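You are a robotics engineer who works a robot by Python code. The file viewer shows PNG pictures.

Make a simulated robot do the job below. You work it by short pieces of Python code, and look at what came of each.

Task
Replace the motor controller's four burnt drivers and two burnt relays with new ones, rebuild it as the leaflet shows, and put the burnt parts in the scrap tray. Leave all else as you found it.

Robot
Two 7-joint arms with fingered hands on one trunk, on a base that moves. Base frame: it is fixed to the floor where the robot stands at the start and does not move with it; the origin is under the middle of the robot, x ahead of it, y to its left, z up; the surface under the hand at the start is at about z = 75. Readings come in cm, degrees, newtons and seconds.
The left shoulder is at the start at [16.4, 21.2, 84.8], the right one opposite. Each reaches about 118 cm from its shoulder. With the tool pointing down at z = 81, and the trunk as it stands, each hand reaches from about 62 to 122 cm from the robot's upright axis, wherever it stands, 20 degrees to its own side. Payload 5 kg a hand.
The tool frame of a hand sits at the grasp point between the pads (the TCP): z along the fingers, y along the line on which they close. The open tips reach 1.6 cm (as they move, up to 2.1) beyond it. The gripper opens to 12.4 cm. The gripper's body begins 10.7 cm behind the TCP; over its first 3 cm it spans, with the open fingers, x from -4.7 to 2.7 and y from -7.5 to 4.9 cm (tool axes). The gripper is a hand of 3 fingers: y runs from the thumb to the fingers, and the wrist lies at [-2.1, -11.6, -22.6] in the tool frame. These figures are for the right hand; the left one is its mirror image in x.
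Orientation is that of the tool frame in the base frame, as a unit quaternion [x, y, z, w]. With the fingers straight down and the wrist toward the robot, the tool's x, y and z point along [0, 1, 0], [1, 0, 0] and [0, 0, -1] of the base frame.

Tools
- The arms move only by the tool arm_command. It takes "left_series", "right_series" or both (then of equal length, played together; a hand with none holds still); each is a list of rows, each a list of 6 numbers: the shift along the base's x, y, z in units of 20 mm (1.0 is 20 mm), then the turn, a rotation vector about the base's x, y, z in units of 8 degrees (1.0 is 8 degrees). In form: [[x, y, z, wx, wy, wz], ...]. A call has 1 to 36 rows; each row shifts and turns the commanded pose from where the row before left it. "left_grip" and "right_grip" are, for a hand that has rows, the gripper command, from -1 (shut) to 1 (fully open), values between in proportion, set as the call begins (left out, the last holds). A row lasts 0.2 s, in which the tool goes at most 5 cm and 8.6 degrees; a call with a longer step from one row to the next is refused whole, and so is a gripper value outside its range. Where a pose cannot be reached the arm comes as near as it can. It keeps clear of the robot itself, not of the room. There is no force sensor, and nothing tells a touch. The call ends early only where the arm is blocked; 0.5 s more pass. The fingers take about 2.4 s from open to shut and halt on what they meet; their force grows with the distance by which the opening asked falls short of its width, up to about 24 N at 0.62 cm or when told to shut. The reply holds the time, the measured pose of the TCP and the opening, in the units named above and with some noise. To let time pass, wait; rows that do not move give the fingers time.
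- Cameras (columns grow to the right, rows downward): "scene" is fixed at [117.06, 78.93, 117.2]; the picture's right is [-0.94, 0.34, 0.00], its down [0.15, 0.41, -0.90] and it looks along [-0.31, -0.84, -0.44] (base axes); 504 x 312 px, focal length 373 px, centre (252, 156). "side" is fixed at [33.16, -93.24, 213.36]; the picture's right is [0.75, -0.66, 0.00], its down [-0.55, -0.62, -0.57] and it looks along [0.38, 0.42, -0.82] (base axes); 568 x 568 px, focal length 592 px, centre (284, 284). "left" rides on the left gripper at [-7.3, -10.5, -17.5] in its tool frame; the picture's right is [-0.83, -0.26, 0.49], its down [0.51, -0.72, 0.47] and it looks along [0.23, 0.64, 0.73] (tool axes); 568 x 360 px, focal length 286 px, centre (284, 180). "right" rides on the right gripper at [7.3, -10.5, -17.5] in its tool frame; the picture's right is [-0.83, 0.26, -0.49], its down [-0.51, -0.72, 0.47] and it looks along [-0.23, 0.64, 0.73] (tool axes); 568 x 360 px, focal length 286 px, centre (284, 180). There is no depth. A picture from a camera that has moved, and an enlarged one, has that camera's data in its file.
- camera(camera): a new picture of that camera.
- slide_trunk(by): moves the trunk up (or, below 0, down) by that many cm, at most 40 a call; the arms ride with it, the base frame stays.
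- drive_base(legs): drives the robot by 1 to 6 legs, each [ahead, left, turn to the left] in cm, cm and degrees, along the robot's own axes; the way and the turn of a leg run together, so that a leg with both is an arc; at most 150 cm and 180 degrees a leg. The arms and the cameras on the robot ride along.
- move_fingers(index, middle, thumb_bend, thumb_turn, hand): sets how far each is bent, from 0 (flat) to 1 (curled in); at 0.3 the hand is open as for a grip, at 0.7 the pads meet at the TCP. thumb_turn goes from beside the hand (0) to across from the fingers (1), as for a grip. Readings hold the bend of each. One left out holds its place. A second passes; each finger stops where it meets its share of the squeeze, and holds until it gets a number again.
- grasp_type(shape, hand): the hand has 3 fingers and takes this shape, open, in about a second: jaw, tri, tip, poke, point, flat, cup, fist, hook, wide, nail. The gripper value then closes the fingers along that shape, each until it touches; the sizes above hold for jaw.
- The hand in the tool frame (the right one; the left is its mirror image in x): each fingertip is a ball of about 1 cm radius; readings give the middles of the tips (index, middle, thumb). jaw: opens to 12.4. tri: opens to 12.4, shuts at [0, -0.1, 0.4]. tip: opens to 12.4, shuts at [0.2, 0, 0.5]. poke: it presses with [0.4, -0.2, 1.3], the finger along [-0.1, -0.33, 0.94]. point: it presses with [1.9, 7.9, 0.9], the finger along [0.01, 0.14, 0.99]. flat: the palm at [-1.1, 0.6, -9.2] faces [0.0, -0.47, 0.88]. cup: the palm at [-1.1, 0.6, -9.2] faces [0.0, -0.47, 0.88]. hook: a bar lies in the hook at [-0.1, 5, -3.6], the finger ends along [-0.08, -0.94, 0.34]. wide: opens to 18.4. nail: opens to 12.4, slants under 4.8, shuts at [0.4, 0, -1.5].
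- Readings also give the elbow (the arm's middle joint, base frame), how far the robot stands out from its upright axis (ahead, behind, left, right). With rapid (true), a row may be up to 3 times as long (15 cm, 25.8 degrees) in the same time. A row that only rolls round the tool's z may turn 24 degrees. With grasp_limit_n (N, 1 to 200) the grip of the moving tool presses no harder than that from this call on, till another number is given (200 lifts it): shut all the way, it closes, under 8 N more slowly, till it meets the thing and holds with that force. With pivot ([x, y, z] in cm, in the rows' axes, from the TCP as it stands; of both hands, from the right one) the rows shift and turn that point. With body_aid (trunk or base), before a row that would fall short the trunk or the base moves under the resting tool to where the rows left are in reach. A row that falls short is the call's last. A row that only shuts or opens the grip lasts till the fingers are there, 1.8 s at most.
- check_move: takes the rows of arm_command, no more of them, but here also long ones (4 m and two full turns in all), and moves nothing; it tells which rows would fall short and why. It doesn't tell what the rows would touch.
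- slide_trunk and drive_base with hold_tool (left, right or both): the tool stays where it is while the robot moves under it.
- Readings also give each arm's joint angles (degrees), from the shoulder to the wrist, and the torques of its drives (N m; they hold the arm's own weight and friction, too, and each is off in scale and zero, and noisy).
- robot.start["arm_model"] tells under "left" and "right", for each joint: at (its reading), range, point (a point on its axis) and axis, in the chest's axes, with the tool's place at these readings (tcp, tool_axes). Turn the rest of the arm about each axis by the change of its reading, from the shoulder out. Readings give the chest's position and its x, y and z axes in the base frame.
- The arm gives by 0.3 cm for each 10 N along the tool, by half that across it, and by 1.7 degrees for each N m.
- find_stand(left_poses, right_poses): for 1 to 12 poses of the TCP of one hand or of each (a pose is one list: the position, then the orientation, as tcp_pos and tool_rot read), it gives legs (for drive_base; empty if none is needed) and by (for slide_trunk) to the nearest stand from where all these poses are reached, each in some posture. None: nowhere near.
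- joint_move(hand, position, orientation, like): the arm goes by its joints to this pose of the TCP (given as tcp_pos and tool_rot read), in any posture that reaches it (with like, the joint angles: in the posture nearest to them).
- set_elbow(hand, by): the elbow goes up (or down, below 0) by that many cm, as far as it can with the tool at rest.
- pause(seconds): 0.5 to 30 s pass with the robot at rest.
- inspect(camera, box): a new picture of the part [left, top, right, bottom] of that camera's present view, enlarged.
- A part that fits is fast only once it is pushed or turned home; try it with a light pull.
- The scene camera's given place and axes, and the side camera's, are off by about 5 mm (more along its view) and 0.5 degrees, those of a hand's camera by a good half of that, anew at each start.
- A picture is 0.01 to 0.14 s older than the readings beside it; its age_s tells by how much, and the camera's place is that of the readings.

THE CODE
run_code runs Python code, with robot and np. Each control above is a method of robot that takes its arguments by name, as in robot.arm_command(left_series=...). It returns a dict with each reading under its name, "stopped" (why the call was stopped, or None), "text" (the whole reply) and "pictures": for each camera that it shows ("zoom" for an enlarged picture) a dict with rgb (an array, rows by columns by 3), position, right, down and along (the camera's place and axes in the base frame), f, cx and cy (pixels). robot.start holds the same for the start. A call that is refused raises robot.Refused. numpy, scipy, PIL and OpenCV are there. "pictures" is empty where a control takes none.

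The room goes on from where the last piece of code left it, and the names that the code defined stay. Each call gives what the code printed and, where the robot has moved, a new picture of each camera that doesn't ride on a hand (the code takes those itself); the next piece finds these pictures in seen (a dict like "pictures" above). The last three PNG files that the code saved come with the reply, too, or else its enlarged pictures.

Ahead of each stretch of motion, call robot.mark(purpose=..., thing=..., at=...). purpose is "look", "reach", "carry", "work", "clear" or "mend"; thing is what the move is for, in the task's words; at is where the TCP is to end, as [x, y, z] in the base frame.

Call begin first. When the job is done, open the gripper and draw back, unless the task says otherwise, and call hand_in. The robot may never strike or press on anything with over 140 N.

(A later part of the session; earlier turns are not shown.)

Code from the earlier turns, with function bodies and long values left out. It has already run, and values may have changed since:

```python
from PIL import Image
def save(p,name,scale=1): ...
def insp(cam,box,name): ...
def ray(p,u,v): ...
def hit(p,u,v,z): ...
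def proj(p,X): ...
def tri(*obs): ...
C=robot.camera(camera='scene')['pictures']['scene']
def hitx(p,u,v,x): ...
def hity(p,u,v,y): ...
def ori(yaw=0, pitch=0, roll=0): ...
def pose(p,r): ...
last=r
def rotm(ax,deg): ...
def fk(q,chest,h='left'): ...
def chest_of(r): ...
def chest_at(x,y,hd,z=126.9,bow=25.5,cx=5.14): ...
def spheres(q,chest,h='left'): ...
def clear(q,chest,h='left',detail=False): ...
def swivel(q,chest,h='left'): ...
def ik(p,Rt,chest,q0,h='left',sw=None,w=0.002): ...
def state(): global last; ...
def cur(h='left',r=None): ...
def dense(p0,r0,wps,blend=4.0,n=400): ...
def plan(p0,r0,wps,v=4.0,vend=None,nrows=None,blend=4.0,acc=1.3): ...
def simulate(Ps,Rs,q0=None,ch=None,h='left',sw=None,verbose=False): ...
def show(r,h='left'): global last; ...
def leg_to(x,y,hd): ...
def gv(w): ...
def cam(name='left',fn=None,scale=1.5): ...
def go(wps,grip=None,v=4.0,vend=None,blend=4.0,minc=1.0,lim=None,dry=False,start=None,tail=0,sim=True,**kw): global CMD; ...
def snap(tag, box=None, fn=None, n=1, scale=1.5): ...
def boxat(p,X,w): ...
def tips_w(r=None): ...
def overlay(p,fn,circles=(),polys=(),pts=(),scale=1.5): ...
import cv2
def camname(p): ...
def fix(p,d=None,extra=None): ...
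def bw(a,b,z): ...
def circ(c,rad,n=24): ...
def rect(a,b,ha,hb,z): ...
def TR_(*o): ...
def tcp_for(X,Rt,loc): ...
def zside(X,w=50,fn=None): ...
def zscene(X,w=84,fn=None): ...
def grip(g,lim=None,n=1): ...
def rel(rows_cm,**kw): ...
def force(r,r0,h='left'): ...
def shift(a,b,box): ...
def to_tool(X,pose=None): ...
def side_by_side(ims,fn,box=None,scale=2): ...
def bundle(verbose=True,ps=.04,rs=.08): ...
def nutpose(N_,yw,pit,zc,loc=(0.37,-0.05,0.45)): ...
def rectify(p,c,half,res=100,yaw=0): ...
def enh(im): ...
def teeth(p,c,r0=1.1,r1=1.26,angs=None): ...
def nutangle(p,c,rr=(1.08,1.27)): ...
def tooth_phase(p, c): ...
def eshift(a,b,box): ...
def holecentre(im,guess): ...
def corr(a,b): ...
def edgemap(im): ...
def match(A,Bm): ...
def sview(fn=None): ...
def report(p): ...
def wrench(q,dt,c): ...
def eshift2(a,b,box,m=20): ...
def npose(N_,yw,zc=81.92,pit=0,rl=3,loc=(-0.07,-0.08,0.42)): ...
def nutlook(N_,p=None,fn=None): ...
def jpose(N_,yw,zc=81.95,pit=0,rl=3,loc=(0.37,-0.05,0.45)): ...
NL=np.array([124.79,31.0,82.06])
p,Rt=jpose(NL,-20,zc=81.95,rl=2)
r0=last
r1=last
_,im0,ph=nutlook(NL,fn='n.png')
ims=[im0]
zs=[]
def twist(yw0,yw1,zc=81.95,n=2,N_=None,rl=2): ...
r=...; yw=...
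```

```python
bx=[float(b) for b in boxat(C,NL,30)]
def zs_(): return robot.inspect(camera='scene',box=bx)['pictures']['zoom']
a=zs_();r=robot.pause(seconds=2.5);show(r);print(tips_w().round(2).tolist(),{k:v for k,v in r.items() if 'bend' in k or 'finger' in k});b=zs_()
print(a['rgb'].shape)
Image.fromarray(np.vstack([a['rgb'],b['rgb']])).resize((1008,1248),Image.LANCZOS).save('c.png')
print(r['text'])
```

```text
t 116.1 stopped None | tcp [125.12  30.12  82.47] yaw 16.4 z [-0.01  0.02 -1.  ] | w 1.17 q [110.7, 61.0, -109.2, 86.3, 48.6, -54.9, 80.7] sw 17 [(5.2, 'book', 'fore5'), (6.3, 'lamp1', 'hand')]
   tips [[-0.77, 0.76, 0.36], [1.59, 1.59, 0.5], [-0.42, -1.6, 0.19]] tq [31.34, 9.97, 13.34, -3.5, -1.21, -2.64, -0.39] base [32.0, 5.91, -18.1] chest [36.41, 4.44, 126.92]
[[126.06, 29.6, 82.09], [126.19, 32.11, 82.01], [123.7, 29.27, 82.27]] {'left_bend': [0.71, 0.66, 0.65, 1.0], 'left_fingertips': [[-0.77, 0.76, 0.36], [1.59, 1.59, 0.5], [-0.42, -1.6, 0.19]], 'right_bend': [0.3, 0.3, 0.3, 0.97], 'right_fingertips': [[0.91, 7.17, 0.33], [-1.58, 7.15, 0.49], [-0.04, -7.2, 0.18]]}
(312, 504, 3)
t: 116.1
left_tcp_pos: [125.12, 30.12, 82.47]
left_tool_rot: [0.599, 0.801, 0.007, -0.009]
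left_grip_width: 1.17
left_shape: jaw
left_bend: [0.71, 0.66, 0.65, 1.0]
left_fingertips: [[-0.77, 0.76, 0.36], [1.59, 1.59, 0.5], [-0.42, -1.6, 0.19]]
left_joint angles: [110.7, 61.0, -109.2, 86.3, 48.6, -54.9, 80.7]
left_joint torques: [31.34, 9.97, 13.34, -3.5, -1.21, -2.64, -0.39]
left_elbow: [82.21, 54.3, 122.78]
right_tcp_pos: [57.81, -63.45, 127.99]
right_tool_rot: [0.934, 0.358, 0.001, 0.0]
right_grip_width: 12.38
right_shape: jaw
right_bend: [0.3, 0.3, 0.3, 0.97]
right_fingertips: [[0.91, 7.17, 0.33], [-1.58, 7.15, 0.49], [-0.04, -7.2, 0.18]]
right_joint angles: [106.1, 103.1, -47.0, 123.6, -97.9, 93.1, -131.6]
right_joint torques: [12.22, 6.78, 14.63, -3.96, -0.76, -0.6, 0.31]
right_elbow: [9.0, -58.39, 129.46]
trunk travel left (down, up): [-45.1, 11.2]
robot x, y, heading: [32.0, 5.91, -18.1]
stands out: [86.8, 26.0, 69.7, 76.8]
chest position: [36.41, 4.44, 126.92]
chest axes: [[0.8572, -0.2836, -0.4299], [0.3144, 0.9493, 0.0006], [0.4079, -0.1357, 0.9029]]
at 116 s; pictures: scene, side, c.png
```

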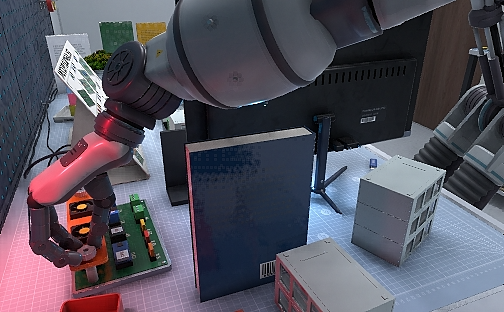

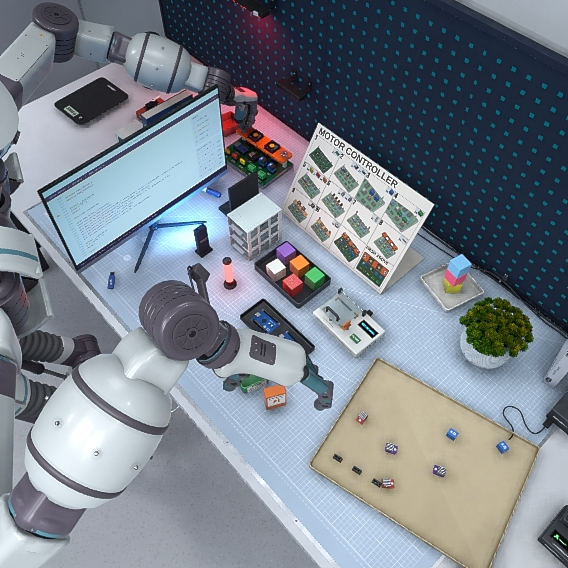

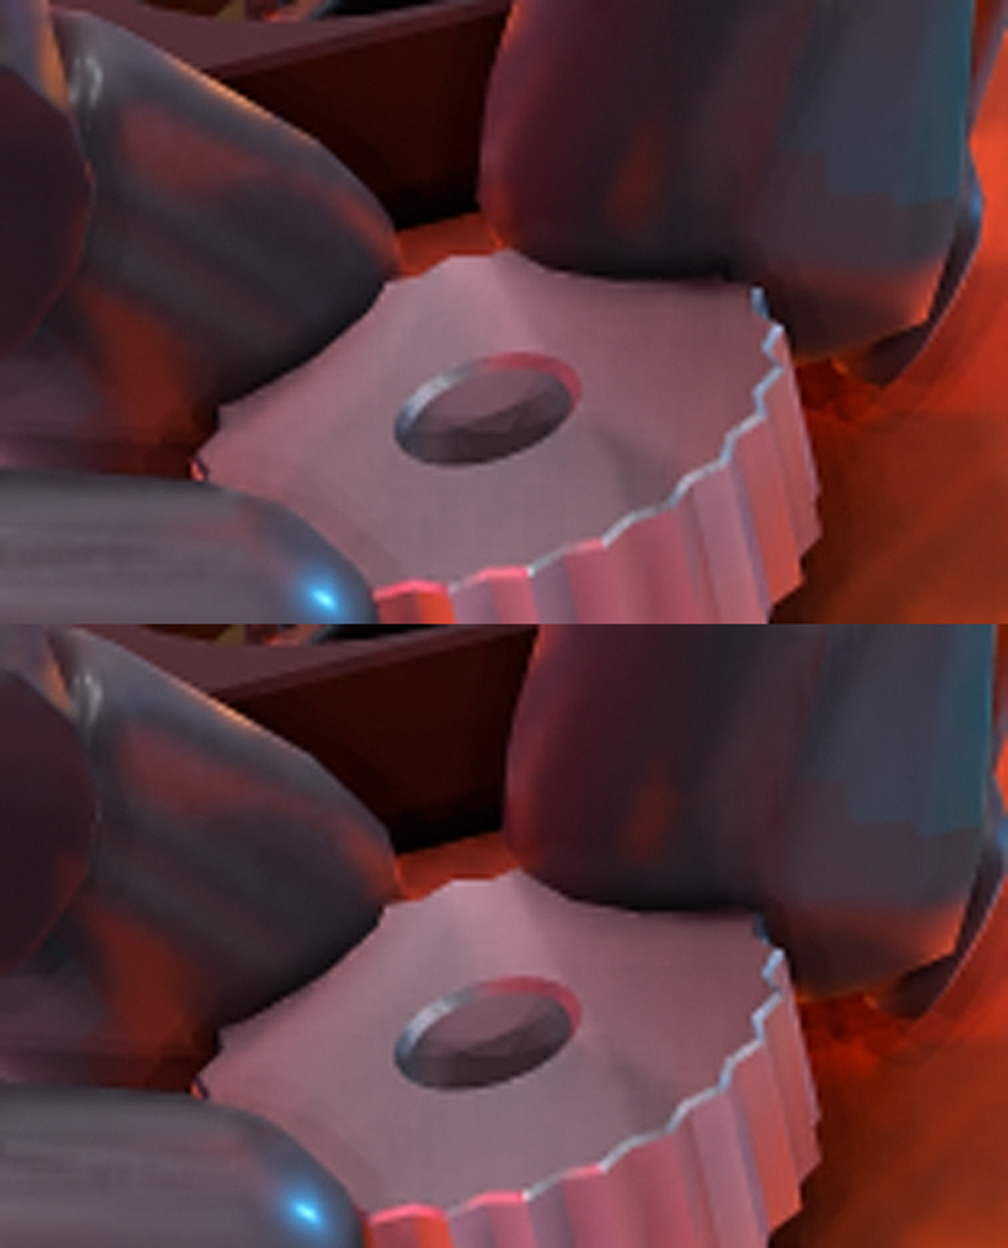

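```python
bx50=[float(b) for b in boxat(C,NL,50)]
ref=robot.inspect(camera='scene',box=bx50)['pictures']['zoom']
def sample3(p,X):
    d=X-np.array(p['position']);a=d@np.array(p['along'])
    mu=(p['cx']+p['f']*(d@np.array(p['right']))/a-.5).astype(np.float32);mv=(p['cy']+p['f']*(d@np.array(p['down']))/a-.5).astype(np.float32)
    return cv2.remap(np.asarray(p['rgb']),mu,mv,cv2.INTER_CUBIC)
def holefind(p,N_):
    im=rectify(p,N_,1.7,130);g=cv2.GaussianBlur(im.astype(np.float32),(0,0),2);m=np.sqrt(np.sqrt((cv2.Sobel(g,cv2.CV_32F,1,0)**2+cv2.Sobel(g,cv2.CV_32F,0,1)**2).sum(2)))
    a=np.linspace(0,2*np.pi,90);best=(0,0,0)
    for dx in range(-60,61,2):
        for dy in range(-60,61,2):
            s=cv2.remap(m,(221+dx+50*np.cos(a)).astype(np.float32)[None],(221+dy+50*np.sin(a)).astype(np.float32)[None],cv2.INTER_LINEAR).mean()
            if s>best[0]:best=(s,221+dx,221+dy)
    c_=holecentre(im,best[1:]);return np.array(N_)+[-(c_[1]-220.5)/130,-(c_[0]-220.5)/130,0],im
def unwrap(p,c,a0=30,a1=190):
    A,Z=np.meshgrid(np.radians(np.arange(a0,a1,0.2)),np.arange(0.25,-1.2,-0.0125))
    return sample3(p,np.stack([c[0]+1.18*np.cos(A),c[1]+1.18*np.sin(A),c[2]+Z],-1))
U=[]
for z in zs+[ref['rgb']]:
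    p=fix(dict(ref,rgb=z,cam='scene'));c,im=holefind(p,NL);print(c.round(3));U.append(unwrap(p,c))
Image.fromarray(np.vstack(U)).resize((1600,928),Image.LANCZOS).save('u.png')
```

```text
[124.79  30.9   82.06]
[124.79  30.9   82.06]
[124.8   30.9   82.06]
[124.8   30.9   82.06]
at 116 s; pictures: u.png
```

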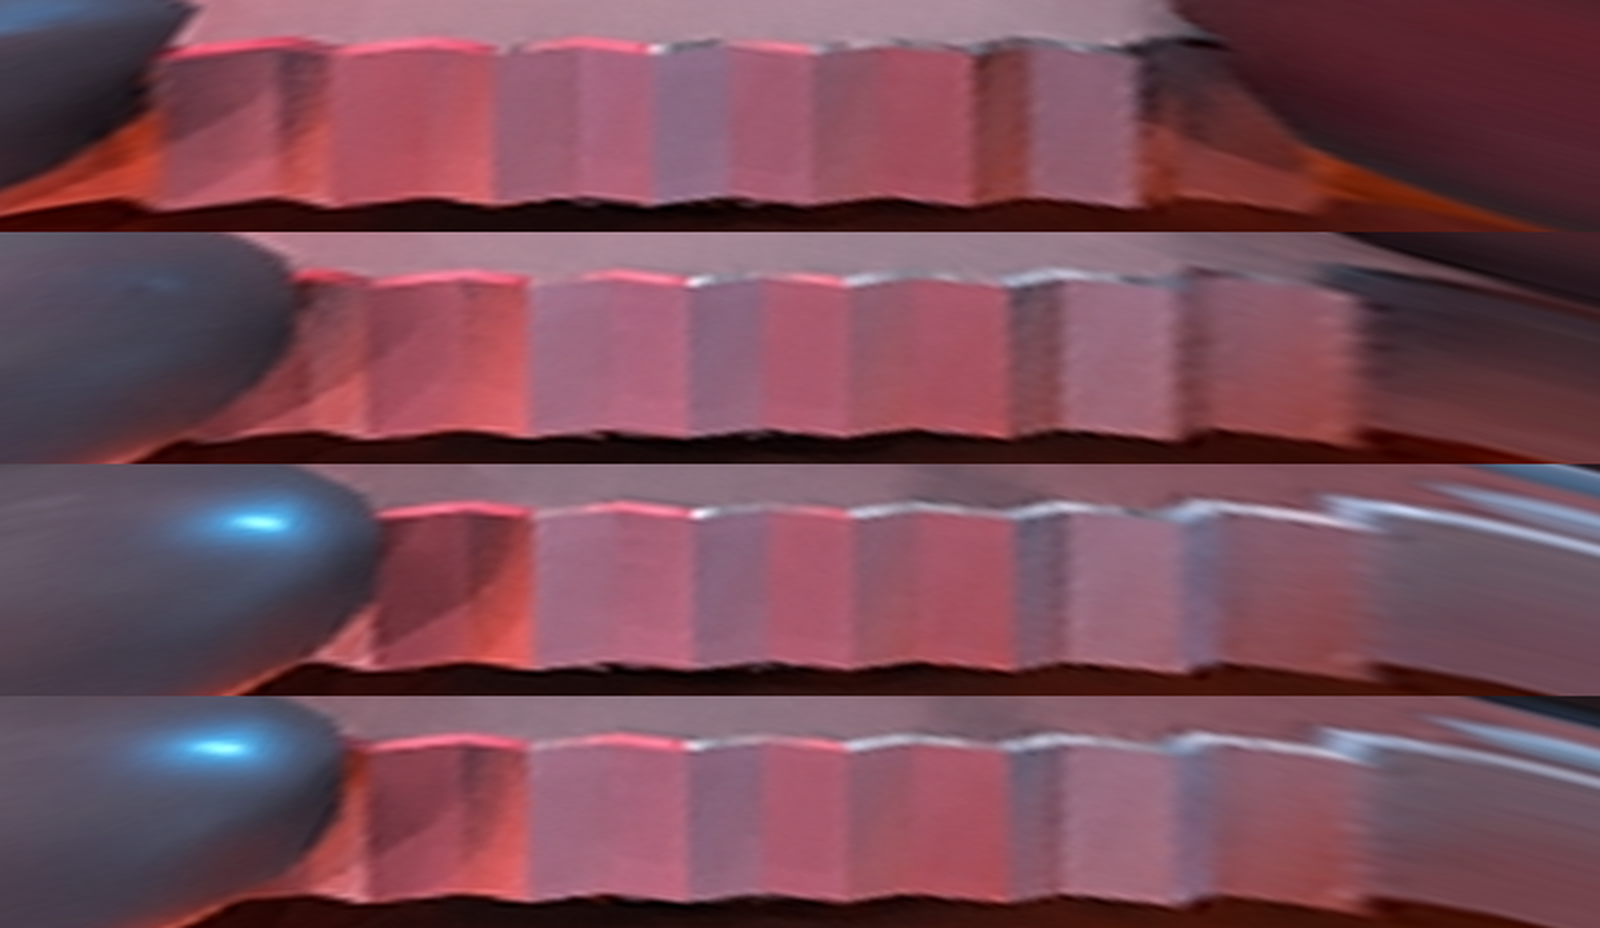

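```python
np.set_printoptions(precision=3,suppress=True)
NL=np.array([124.79,30.95,82.06])
def nutstate(N_=None,keep=None):
    N_=NL if N_ is None else N_
    z=robot.inspect(camera='scene',box=[float(b) for b in boxat(C,N_,50)])['pictures']['zoom'];p=fix(dict(z,cam='scene'));c,im=holefind(p,N_);u=unwrap(p,c)
    g=u[40:80].astype(float).mean(0);d=np.abs(np.gradient(cv2.GaussianBlur(g[None],(0,0),2)[0],axis=0)).sum(1);a=30+0.2*np.arange(len(d));w=(a>80)&(a<140)
    f=(d[w]**1.5*np.exp(1j*np.radians(a[w])*360/16)).sum()
    print('  nut hole',c[:2],'edges',[round(a[i],1) for i in range(250,550) if d[i]==d[i-20:i+21].max() and d[i]>3])
    if keep is not None:keep.append((u,z['rgb']))
    return c
KK=[]
p,Rt=jpose(NL,20,zc=81.86,rl=2)
robot.mark(purpose='reach',thing='left thumb nut',at=[float(x) for x in p])
grip(gv(3.6),n=3);nutstate(keep=KK)
go([(p,Rt)],v=0.6,sim=False);r0=last
grip(-1,n=4);r1=last;print(tips_w().round(2).tolist());nutstate(keep=KK)
robot.mark(purpose='work',thing='left thumb nut (try the other way)',at=[float(x) for x in jpose(NL,-4,rl=2)[0]])
yw=20
for i in range(3):
    r=twist(yw,yw-7,zc=81.86,n=1);yw-=7;print('  tipsw',tips_w().round(2).tolist());nutstate(keep=KK)
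Image.fromarray(np.vstack([k_[0] for k_ in KK])).resize((1200,870),Image.LANCZOS).save('u.png')
Image.fromarray(np.hstack([k_[1] for k_ in KK[1:]])).save('c.png')
```

```text
t 117.8 stopped None | tcp [124.92  30.66  82.43] yaw 16.3 z [-0.009  0.024 -1.   ] | w 3.79 q [110.8, 61.4, -109.3, 86.4, 48.8, -54.8, 80.2] sw 17 [(4.9, 'book', 'fore5'), (6.7, 'lamp1', 'hand')]
   tips [[-0.81, 2.72, 0.49], [1.62, 2.86, 0.51], [-0.05, -2.91, 0.35]] tq [33.28, 0.95, 17.24, 0.9, -0.79, 0.28, 0.06] base [32.0, 5.92, -18.1] chest [36.37, 4.61, 126.81]
  nut hole [124.794  30.912] edges [np.float64(82.8), np.float64(99.0), np.float64(106.4), np.float64(114.8), np.float64(121.4), np.float64(131.0), np.float64(136.4)]
t 119.1 stopped None | tcp [124.96  30.53  82.28] yaw 20.0 z [-0.016  0.036 -0.999] | w 3.79 q [110.4, 60.3, -109.0, 86.1, 48.1, -58.2, 83.7] sw 16 [(5.3, 'book', 'fore5'), (6.7, 'monitor', 'wrist')]
   tips [[-0.81, 2.72, 0.49], [1.62, 2.86, 0.51], [-0.05, -2.91, 0.35]] tq [35.12, 1.63, 17.3, 0.6, -0.79, 0.13, 0.26] base [32.0, 5.92, -18.1] chest [36.39, 4.58, 126.81]
t 120.8 stopped None | tcp [125.12  30.55  82.63] yaw 20.1 z [-0.009  0.036 -0.999] | w 1.92 q [110.5, 60.3, -108.9, 86.1, 47.9, -58.2, 83.8] sw 16 [(5.4, 'book', 'fore5'), (6.6, 'lamp1', 'hand')]
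   tips [[-0.77, 1.43, 0.48], [1.56, 1.55, 0.33], [0.04, -2.12, 0.34]] tq [31.68, 1.52, 15.12, 1.35, -0.12, 0.11, 0.03] base [32.0, 5.92, -18.1] chest [36.37, 4.59, 126.81]
[[126.72, 30.34, 82.13], [126.04, 32.56, 82.36], [123.11, 29.87, 82.28]]
  nut hole [124.798  30.892] edges [np.float64(82.8), np.float64(88.4), np.float64(99.0), np.float64(106.4), np.float64(114.8), np.float64(131.0), np.float64(136.6)]
t 121.4 stopped None | tcp [125.15  30.56  82.38] yaw 12.8 z [-0.009  0.04  -0.999] | w 1.55 q [110.4, 61.6, -108.9, 86.4, 48.4, -53.5, 76.8] sw 16 [(4.8, 'book', 'fore5'), (6.5, 'lamp1', 'hand')]
   tips [[-0.84, 1.29, 0.41], [1.58, 1.48, 0.43], [-0.15, -1.89, 0.23]] tq [31.11, 3.08, 14.98, -0.13, -0.81, -0.25, 0.01] base [31.99, 5.92, -18.1] chest [36.3, 4.66, 126.86]
  tipsw [[126.59, 30.04, 81.94], [126.24, 32.44, 82.02], [123.34, 30.01, 82.14]]
  nut hole [124.794  30.896] edges [np.float64(83.0), np.float64(99.0), np.float64(106.6), np.float64(115.0), np.float64(131.2), np.float64(136.6)]
t 122.1 stopped None | tcp [125.1   30.6   82.38] yaw 6.2 z [-0.006  0.035 -0.999] | w 1.51 q [112.0, 62.7, -110.8, 86.6, 50.6, -48.1, 70.1] sw 17 [(4.1, 'book', 'wrist'), (6.2, 'lamp1', 'hand')]
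   tips [[-0.93, 1.33, 0.43], [1.51, 1.4, 0.44], [-0.39, -1.9, 0.25]] tq [30.12, 0.51, 15.86, 1.41, -0.38, 0.27, 0.1] base [32.0, 5.92, -18.1] chest [36.43, 4.66, 126.74]
  tipsw [[126.52, 29.83, 81.91], [126.33, 32.27, 81.99], [123.25, 30.02, 82.12]]
  nut hole [124.794  30.892] edges [np.float64(82.0), np.float64(98.0), np.float64(105.6), np.float64(130.2), np.float64(135.6)]
t 122.7 stopped None | tcp [124.95  30.54  82.43] yaw -0.4 z [ 0.     0.04  -0.999] | w 1.51 q [112.0, 63.5, -110.9, 86.2, 52.9, -43.7, 62.4] sw 18 [(3.4, 'book', 'wrist'), (6.0, 'lamp1', 'hand')]
   tips [[-0.94, 1.34, 0.43], [1.47, 1.51, 0.37], [-0.39, -1.9, 0.25]] tq [31.18, 1.25, 15.36, 0.03, -0.54, 0.45, -0.05] base [32.0, 5.92, -18.1] chest [36.4, 4.67, 126.75]
  tipsw [[126.28, 29.61, 81.96], [126.47, 32.01, 82.12], [123.05, 30.17, 82.17]]
  nut hole [124.79  30.9 ] edges [np.float64(86.2), np.float64(93.4), np.float64(101.2), np.float64(125.4), np.float64(131.2)]
at 123 s; pictures: scene, side, u.png
```

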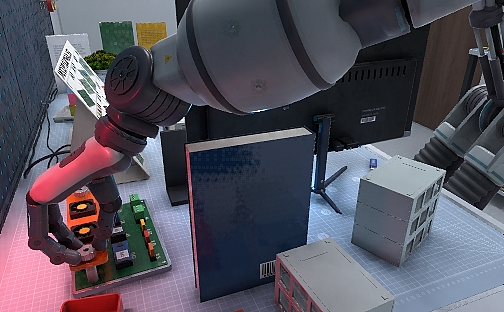

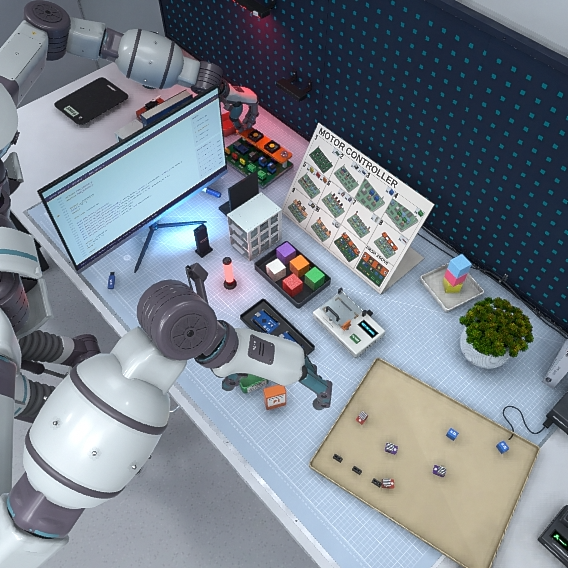

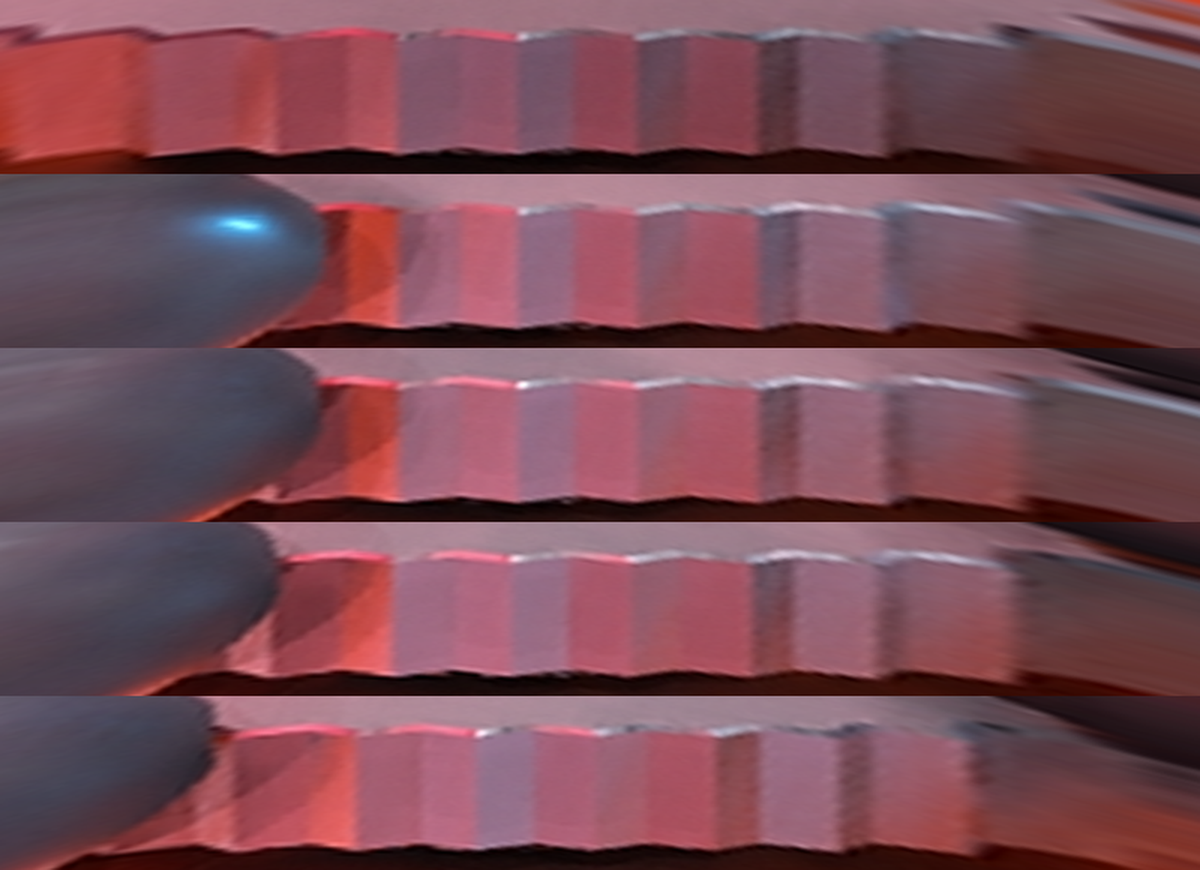

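```python
robot.mark(purpose='work',thing='left thumb nut (try the other way)',at=[float(x) for x in jpose(NL,-33,rl=2)[0]])
KK=KK[-1:]
for i in range(4):
    r=twist(yw,yw-8,zc=81.86,n=1);yw-=8;print('  tipsw',tips_w().round(2).tolist());nutstate(keep=KK)
Image.fromarray(np.vstack([k_[0] for k_ in KK])).resize((1200,870),Image.LANCZOS).save('u.png')
Image.fromarray(np.vstack([np.hstack([k_[1] for k_ in KK[1:3]]),np.hstack([k_[1] for k_ in KK[3:5]])])).save('c2.png')
```

```text
t 123.2 stopped None | tcp [124.8   30.3   82.42] yaw -8.9 z [ 0.009  0.039 -0.999] | w 1.51 q [112.2, 64.3, -111.3, 85.5, 57.7, -38.3, 51.1] sw 18 [(2.7, 'book', 'wrist'), (5.8, 'lamp1', 'hand')]
   tips [[-0.9, 0.95, 0.33], [1.54, 1.63, 0.43], [-0.27, -1.74, 0.34]] tq [31.25, 4.96, 16.05, -2.23, -0.97, -0.22, -0.17] base [31.99, 5.91, -18.1] chest [36.41, 4.61, 126.74]
  tipsw [[125.6, 29.28, 82.06], [126.65, 31.59, 82.06], [123.04, 30.31, 82.06]]
  nut hole [124.79  30.9 ] edges [np.float64(86.4), np.float64(93.8), np.float64(101.4), np.float64(109.6), np.float64(125.6), np.float64(131.4)]
t 123.9 stopped None | tcp [124.75  30.3   82.41] yaw -16.9 z [ 0.011  0.038 -0.999] | w 1.48 q [112.9, 64.5, -113.1, 83.9, 65.4, -32.9, 38.0] sw 19 [(2.2, 'book', 'wrist'), (5.8, 'lamp1', 'hand')]
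   tips [[-0.9, 0.95, 0.33], [1.63, 1.62, 0.49], [-0.33, -1.65, 0.16]] tq [31.95, 5.95, 14.87, -3.51, -0.86, -0.28, -0.27] base [32.0, 5.92, -18.1] chest [36.35, 4.61, 126.93]
  tipsw [[125.4, 29.18, 82.04], [126.78, 31.41, 81.99], [123.08, 30.47, 82.24]]
  nut hole [124.794  30.9  ] edges [np.float64(86.0), np.float64(93.4), np.float64(101.2), np.float64(109.4), np.float64(125.4), np.float64(131.2)]
t 124.5 stopped None | tcp [124.58  30.25  82.44] yaw -24.8 z [ 0.019  0.033 -0.999] | w 1.36 q [112.9, 64.7, -113.2, 82.3, 75.5, -29.4, 22.2] sw 20 [(2.4, 'book', 'wrist'), (5.8, 'lamp1', 'hand')]
   tips [[-0.95, 0.9, 0.44], [1.71, 1.49, 0.49], [-0.53, -1.69, 0.21]] tq [30.77, 4.76, 14.68, -4.65, -1.09, 0.26, -0.39] base [32.0, 5.92, -18.1] chest [36.34, 4.61, 126.92]
  tipsw [[125.01, 29.03, 81.97], [126.66, 31.19, 82.02], [122.83, 30.48, 82.2]]
  nut hole [124.794  30.9  ] edges [np.float64(84.4), np.float64(91.6), np.float64(107.6), np.float64(114.4), np.float64(123.6), np.float64(129.6)]
t 125.2 stopped None | tcp [124.42  30.13  82.41] yaw -33.1 z [ 0.015  0.031 -0.999] | w 1.4 q [111.6, 64.7, -111.4, 80.0, 89.3, -28.6, 2.1] sw 19 [(3.0, 'book', 'wrist'), (6.1, 'lamp1', 'hand')]
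   tips [[-0.76, 0.61, 0.16], [1.56, 1.61, 0.55], [-0.39, -1.57, 0.18]] tq [31.95, 8.54, 15.68, -8.07, -1.85, 1.06, -0.6] base [31.99, 5.91, -18.1] chest [36.26, 4.7, 126.9]
  tipsw [[124.52, 29.17, 82.22], [126.63, 30.57, 81.91], [122.89, 30.67, 82.22]]
  nut hole [124.794  30.9  ] edges [np.float64(84.6), np.float64(91.8), np.float64(99.6), np.float64(107.8), np.float64(123.8), np.float64(129.8)]
at 125 s; pictures: scene, side, u.png, c2.png
```

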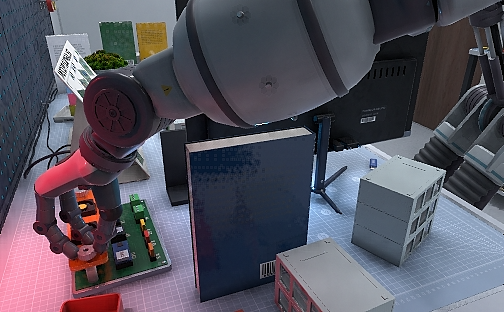

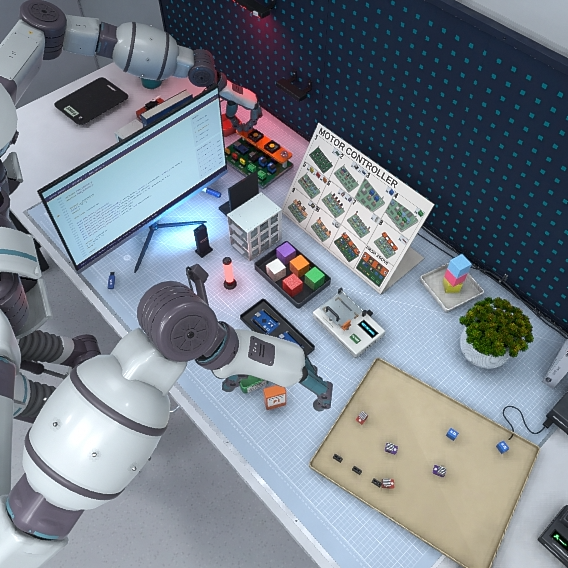

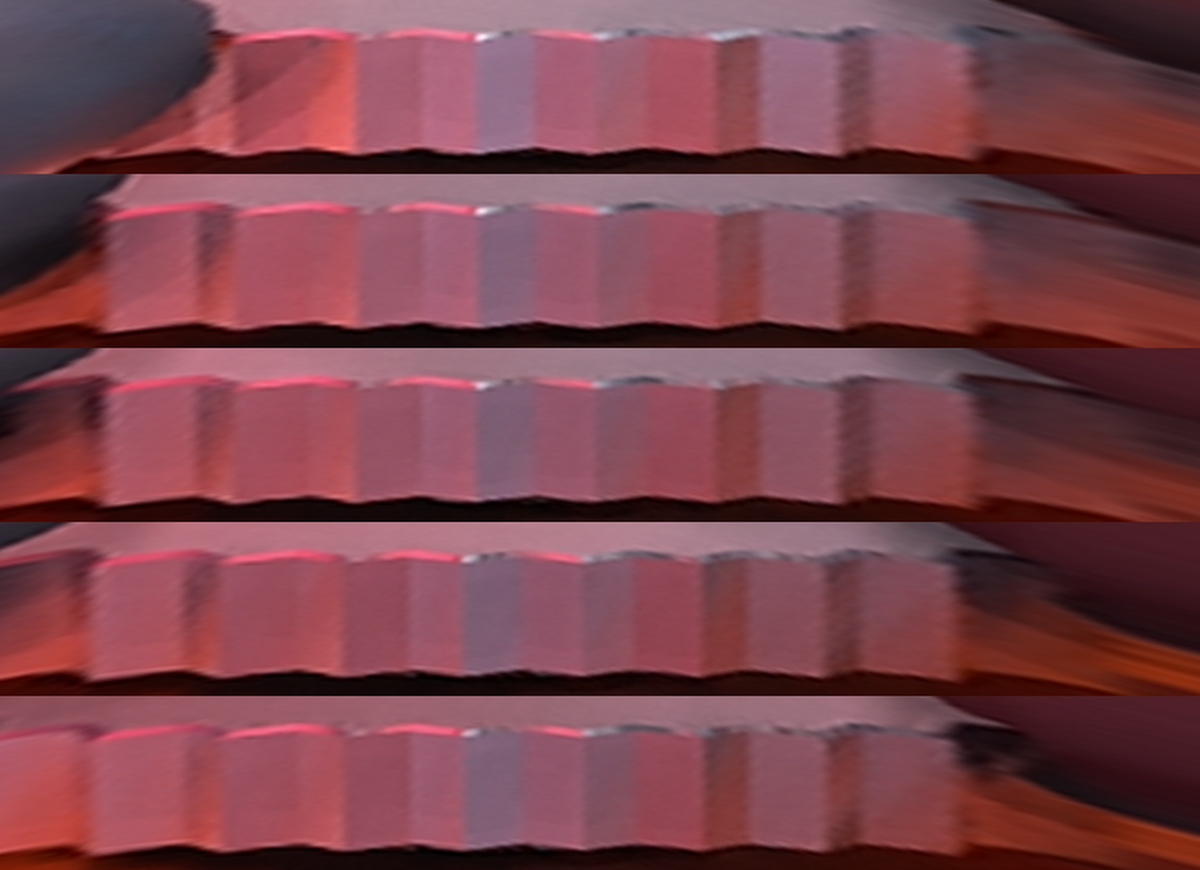

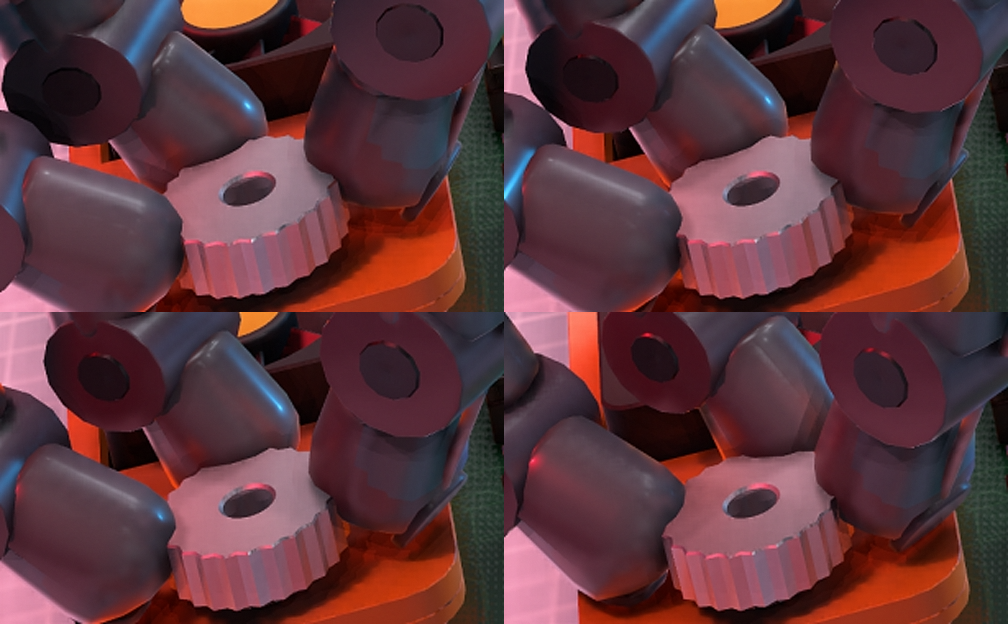

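```python
for r_ in (r0,r1,last):print(r_['left_bend'],r_['left_fingertips'])
print([k_ for k_ in robot.start.keys()])
print(robot.start['text'][:3000])
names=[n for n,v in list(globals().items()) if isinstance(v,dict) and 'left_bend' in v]
for n in names:print(n,globals()[n]['t'],globals()[n]['left_shape'],globals()[n]['left_bend'],globals()[n]['left_fingertips'])
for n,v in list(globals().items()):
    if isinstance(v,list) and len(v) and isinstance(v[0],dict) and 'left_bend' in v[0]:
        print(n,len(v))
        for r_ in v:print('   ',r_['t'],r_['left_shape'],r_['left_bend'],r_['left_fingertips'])
```

```text
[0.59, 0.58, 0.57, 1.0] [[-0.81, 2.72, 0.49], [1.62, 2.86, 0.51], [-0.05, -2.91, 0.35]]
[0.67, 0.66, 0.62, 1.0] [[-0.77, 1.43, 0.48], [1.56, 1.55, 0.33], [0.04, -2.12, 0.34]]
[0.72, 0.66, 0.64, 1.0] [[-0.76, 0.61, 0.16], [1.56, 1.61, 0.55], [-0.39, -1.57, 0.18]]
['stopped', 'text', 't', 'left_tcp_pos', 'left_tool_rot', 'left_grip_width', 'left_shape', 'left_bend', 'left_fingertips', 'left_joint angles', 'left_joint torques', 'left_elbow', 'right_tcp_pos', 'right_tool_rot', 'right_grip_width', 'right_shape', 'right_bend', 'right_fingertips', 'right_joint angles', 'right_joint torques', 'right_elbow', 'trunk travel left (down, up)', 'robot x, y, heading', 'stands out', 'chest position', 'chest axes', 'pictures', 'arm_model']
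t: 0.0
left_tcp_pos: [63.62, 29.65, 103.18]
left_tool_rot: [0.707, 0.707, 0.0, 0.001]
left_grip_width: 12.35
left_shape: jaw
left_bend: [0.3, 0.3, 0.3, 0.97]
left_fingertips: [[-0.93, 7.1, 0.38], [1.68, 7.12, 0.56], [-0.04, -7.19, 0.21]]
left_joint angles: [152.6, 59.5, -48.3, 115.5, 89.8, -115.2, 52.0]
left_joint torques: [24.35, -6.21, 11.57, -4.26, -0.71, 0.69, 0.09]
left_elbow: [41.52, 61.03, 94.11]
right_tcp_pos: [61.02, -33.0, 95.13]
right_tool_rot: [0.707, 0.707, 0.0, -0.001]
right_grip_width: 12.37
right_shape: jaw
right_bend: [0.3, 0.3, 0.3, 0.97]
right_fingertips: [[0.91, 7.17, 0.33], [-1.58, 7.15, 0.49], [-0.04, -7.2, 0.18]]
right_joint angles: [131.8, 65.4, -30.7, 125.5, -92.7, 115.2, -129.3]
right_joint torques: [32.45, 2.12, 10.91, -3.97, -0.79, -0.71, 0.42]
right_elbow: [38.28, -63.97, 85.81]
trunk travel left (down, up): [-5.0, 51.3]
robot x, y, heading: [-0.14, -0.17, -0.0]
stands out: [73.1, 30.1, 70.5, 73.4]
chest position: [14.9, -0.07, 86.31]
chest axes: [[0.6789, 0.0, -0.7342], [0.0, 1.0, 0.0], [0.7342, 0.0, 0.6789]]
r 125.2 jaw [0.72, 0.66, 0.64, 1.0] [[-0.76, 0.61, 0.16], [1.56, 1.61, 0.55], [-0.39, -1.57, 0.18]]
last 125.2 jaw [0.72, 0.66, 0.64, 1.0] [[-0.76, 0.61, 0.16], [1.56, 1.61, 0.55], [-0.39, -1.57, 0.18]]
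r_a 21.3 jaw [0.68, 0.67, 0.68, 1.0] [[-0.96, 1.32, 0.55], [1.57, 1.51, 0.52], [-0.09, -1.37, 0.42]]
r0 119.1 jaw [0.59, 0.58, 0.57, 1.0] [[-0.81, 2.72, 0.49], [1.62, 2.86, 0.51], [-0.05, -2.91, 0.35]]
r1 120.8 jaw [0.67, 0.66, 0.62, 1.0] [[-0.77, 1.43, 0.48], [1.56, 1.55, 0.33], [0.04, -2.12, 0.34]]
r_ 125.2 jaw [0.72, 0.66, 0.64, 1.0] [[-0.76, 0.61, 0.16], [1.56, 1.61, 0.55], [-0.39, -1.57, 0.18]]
at 125 s; pictures: none, as the robot has not moved
```

```python
LOC=(0.12,-0.15,0.45)
def jp(yw,N_=None,zc=81.86,rl=2,pit=-1,loc=None):return jpose(NL if N_ is None else N_,yw,zc=zc,pit=pit,rl=rl,loc=loc or LOC)
def rows_between(PP):return [[float(x) for x in np.concatenate([(PP[i+1][0]-PP[i][0])/2,np.degrees((PP[i+1][1]*PP[i][1].inv()).as_rotvec())/8])] for i in range(len(PP)-1)]
def tw(y0,y1,n=1,**kw):
    r=robot.arm_command(left_series=rows_between([jp(y,**kw) for y in np.linspace(y0,y1,n+1)]));show(r);return r
def ang():
    T=tips_w();d=T-NL;print('  bend',last['left_bend'],'ang',np.degrees(np.arctan2(d[:,1],d[:,0])).round(0),'rad',np.hypot(d[:,0],d[:,1]).round(2),'z',T[:,2].round(2),'nut in tool',(cur()[1].inv().apply(NL-cur()[0]))[:2].round(2))
KK=[]
p,Rt=jp(-32)
robot.mark(purpose='reach',thing='left thumb nut',at=[float(x) for x in p])
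grip(gv(3.6),n=3)
go([(p,Rt)],v=0.6,sim=False);r0=last;nutstate(keep=KK)
grip(gv(1.1),n=4);r1=last;ang();nutstate(keep=KK)
robot.mark(purpose='work',thing='left thumb nut (loosen)',at=[float(x) for x in jp(60)[0]])
r=robot.move_fingers(thumb_turn=0.95,hand='left');show(r);ang();nutstate(keep=KK)
Image.fromarray(np.hstack([k_[1] for k_ in KK])).save('c2.png')
```

```text
t 126.9 stopped None | tcp [124.77  30.6   82.55] yaw -33.0 z [ 0.02   0.029 -0.999] | w 3.87 q [111.5, 64.9, -111.2, 79.5, 89.9, -28.4, 1.2] sw 19 [(3.1, 'book', 'wrist'), (6.0, 'lamp1', 'hand')]
   tips [[-0.77, 2.76, 0.47], [1.62, 2.83, 0.38], [0.04, -2.95, 0.3]] tq [28.57, 1.16, 13.17, 0.68, 0.35, 0.36, 0.06] base [32.0, 5.92, -18.1] chest [36.25, 4.76, 126.89]
t 127.7 stopped None | tcp [124.73  30.51  82.48] yaw -32.2 z [ 0.009  0.037 -0.999] | w 3.84 q [111.6, 64.5, -111.3, 79.2, 89.3, -29.1, 2.5] sw 19 [(3.3, 'book', 'wrist'), (5.9, 'lamp1', 'hand')]
   tips [[-0.77, 2.76, 0.47], [1.62, 2.83, 0.38], [0.04, -2.95, 0.3]] tq [26.23, 3.07, 11.8, -0.17, 0.07, -0.19, -0.2] base [32.0, 5.91, -18.1] chest [36.21, 4.71, 126.89]
  nut hole [124.79   30.915] edges [np.float64(85.0), np.float64(92.0), np.float64(100.0), np.float64(108.2), np.float64(130.0)]
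t 129.4 stopped None | tcp [124.64  30.72  82.41] yaw -31.9 z [ 0.004  0.039 -0.999] | w 1.8 q [111.6, 64.6, -111.3, 79.2, 89.4, -29.5, 2.7] sw 19 [(3.2, 'book', 'wrist'), (6.1, 'lamp1', 'hand')]
   tips [[-0.97, 1.48, 0.46], [1.52, 1.51, 0.46], [-0.03, -1.91, 0.29]] tq [28.45, -0.2, 13.5, -1.04, 0.0, 0.58, 0.07] base [32.0, 5.92, -18.1] chest [36.2, 4.74, 126.88]
  bend [0.68, 0.67, 0.63, 1.0] ang [-72.   8. 157.] rad [1.91 1.96 1.94] z [81.89 81.98 82.15] nut in tool [0.26 0.01]
  nut hole [124.794  30.896] edges [np.float64(85.0), np.float64(92.2), np.float64(100.0), np.float64(108.2), np.float64(133.8)]
t 130.7 stopped None | tcp [124.75  30.27  82.2 ] yaw -32.1 z [ 0.003  0.036 -0.999] | w 0.54 q [111.5, 64.2, -111.2, 79.0, 89.5, -29.4, 2.6] sw 19 [(3.3, 'book', 'wrist'), (5.7, 'lamp1', 'hand')]
   tips [[-0.91, 1.13, 0.33], [1.63, 1.34, 0.32], [-1.58, -0.82, -0.05]] tq [27.32, 5.71, 10.18, -0.34, -0.35, -0.97, -0.15] base [32.0, 5.91, -18.1] chest [36.37, 4.53, 126.8]
  bend [0.71, 0.69, 0.65, 0.95] ang [ -78.   -0. -135.] rad [2.08 1.96 2.23] z [81.82 81.91 82.21] nut in tool [ 0.59 -0.32]
  nut hole [124.794  30.896] edges [np.float64(85.0), np.float64(92.0), np.float64(100.0), np.float64(108.2), np.float64(130.2)]
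at 131 s; pictures: scene, side, c2.png
```

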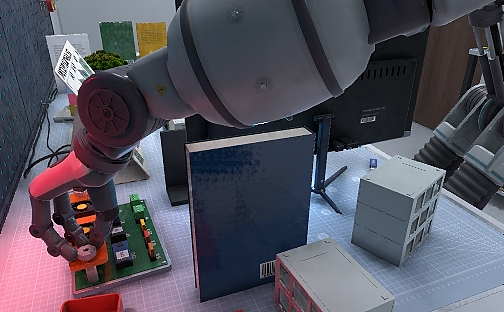

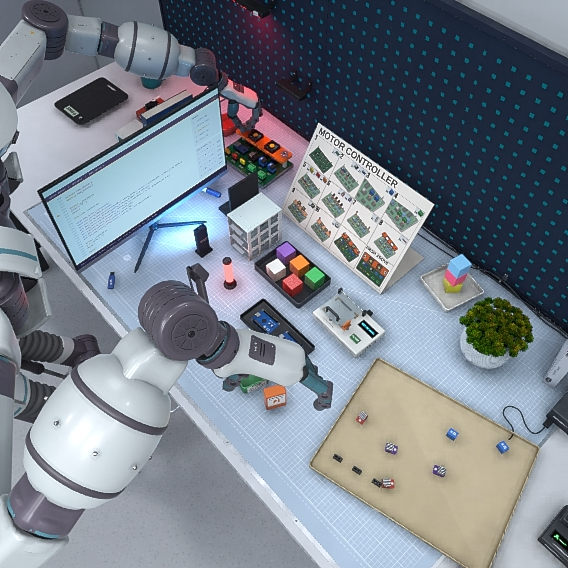

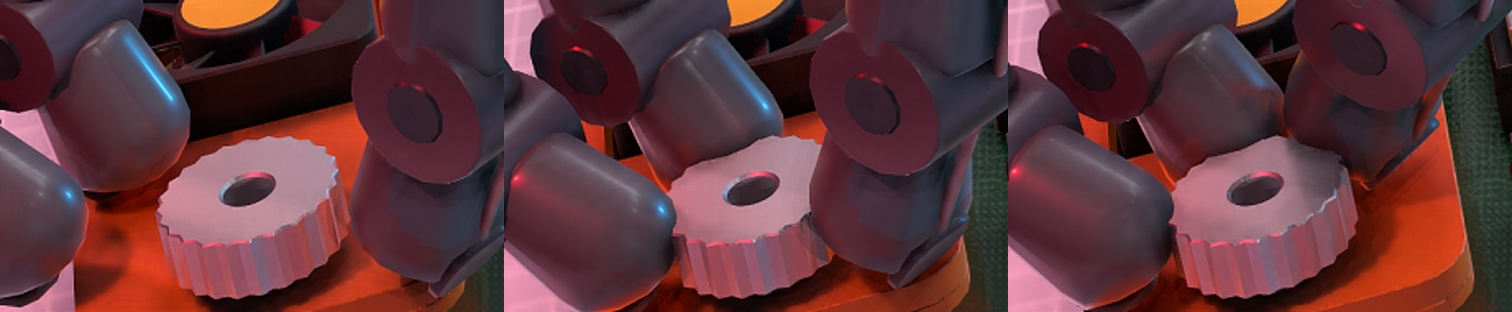

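```python
LOC=(-0.1,-0.08,0.42)
p,Rt=jp(-30,zc=81.88,pit=0)
robot.mark(purpose='reach',thing='left thumb nut',at=[float(x) for x in p])
grip(gv(3.8),n=3)
go([(p+[0,0,3.2],Rt)],v=1.6,minc=1.0)
r=robot.grasp_type(shape='tip',hand='left');show(r)
r=go([(p+[0,0,2.6],Rt)],grip=gv(3.7),v=0.5,tail=6)
go([(p,Rt)],v=1.2,vend=0.4);r0=last;KK=[];ang();nutstate(keep=KK)
grip(gv(1.25),n=4);r1=last;ang();nutstate(keep=KK)
Image.fromarray(np.hstack([k_[1] for k_ in KK])).save('c2.png')
```

```text
t 132.4 stopped None | tcp [124.88  30.72  82.43] yaw -31.9 z [ 0.011  0.034 -0.999] | w 4.06 q [111.5, 64.6, -111.2, 79.2, 89.6, -29.1, 2.4] sw 19 [(3.3, 'book', 'wrist'), (5.8, 'lamp1', 'hand')]
   tips [[-0.87, 2.98, 0.42], [1.6, 2.95, 0.47], [0.05, -2.95, 0.26]] tq [25.89, 2.71, 12.21, 0.19, 0.07, -0.27, 0.07] base [32.0, 5.92, -18.1] chest [36.28, 4.58, 126.93]
plan 3 rows; min clearance ((4.1, 'book', 'wrist'), 1, 0.0) ik err 0.0 q end [ 114.   66. -111.   81.   86.  -31.    7.]
t 133.5 stopped None | tcp [124.75  30.99  85.17] yaw -30.1 z [ 0.01   0.043 -0.999] | w 3.96 q [115.2, 65.9, -112.5, 81.6, 86.0, -31.6, 7.4] sw 18 [(5.1, 'book', 'hand'), (5.3, 'lamp1', 'hand')]
   tips [[-0.77, 2.96, 0.49], [1.6, 2.95, 0.47], [0.05, -2.95, 0.26]] tq [32.16, -0.82, 16.64, -0.85, 0.16, 0.9, 0.27] base [32.0, 5.92, -18.1] chest [36.31, 4.77, 126.82]
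t 134.4 stopped None | tcp [124.73  30.99  85.17] yaw -30.1 z [ 0.01   0.043 -0.999] | w 12.07 q [115.2, 65.9, -112.5, 81.6, 86.1, -31.6, 7.4] sw 18 [(5.1, 'book', 'hand'), (5.3, 'lamp1', 'hand')]
   tips [[-0.14, 6.93, 0.42], [1.3, -0.46, -5.3], [0.05, -7.11, 0.3]] tq [31.28, -0.27, 16.2, -0.71, 0.08, 1.0, 0.16] base [32.0, 5.92, -18.1] chest [36.28, 4.77, 126.82]
plan 1 rows; min clearance ((5.0, 'book', 'hand'), 1, 0.0) ik err 0.0 q end [ 115.   66. -112.   81.   86.  -31.    7.]
t 136.3 stopped None | tcp [125.    30.94  84.81] yaw -29.7 z [ 0.017  0.026 -1.   ] | w 4.27 q [114.6, 65.9, -112.2, 81.4, 86.4, -30.4, 7.6] sw 18 [(4.9, 'book', 'hand'), (5.2, 'lamp1', 'hand')]
   tips [[-0.11, 2.64, 0.36], [1.27, -0.38, -5.84], [-0.01, -3.42, 0.33]] tq [32.76, -0.51, 16.81, 0.66, 0.06, 0.99, 0.19] base [32.0, 5.92, -18.1] chest [36.29, 4.77, 126.82]
plan 3 rows; min clearance ((2.9, 'book', 'wrist'), 3, 0.0) ik err 0.0 q end [ 113.   65. -113.   80.   86.  -28.    7.]
t 137.4 stopped None | tcp [124.75  31.17  82.32] yaw -30.4 z [ 0.018  0.024 -1.   ] | w 3.86 q [112.0, 65.2, -111.8, 80.0, 86.8, -28.2, 6.4] sw 19 [(2.9, 'book', 'wrist'), (6.1, 'lamp1', 'hand')]
   tips [[-0.08, 2.81, 0.5], [1.28, -0.44, -5.54], [0.0, -2.82, 0.34]] tq [29.78, -0.04, 15.68, -0.47, 0.31, 0.82, 0.07] base [32.0, 5.92, -18.1] chest [36.27, 4.76, 126.82]
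  bend [0.58, 0.93, 0.58, 1.0] ang [-28.  85. 146.] rad [2.67 1.42 2.97] z [81.83 87.89 81.97] nut in tool [-0.18  0.14]
  nut hole [124.79   30.915] edges [np.float64(85.0), np.float64(92.0), np.float64(100.0), np.float64(108.0), np.float64(115.0), np.float64(130.0)]
t 139.1 stopped None | tcp [124.77  31.18  82.31] yaw -30.4 z [ 0.02   0.025 -0.999] | w 2.3 q [111.9, 65.2, -111.8, 79.9, 87.0, -28.2, 6.2] sw 19 [(2.8, 'book', 'wrist'), (6.2, 'lamp1', 'hand')]
   tips [[-0.32, 1.91, 0.39], [1.24, -0.29, -6.62], [-0.05, -1.91, 0.29]] tq [30.14, 0.98, 15.43, 0.2, 0.05, 0.96, 0.12] base [32.0, 5.92, -18.1] chest [36.26, 4.77, 126.82]
  bend [0.64, 0.98, 0.63, 1.0] ang [-34.  80. 145.] rad [1.78 1.3  2.05] z [81.92 88.96 82.01] nut in tool [-0.2   0.13]
  nut hole [124.794  30.896] edges [np.float64(85.0), np.float64(100.0), np.float64(108.0), np.float64(115.0)]
at 139 s; pictures: scene, side, c2.png
```

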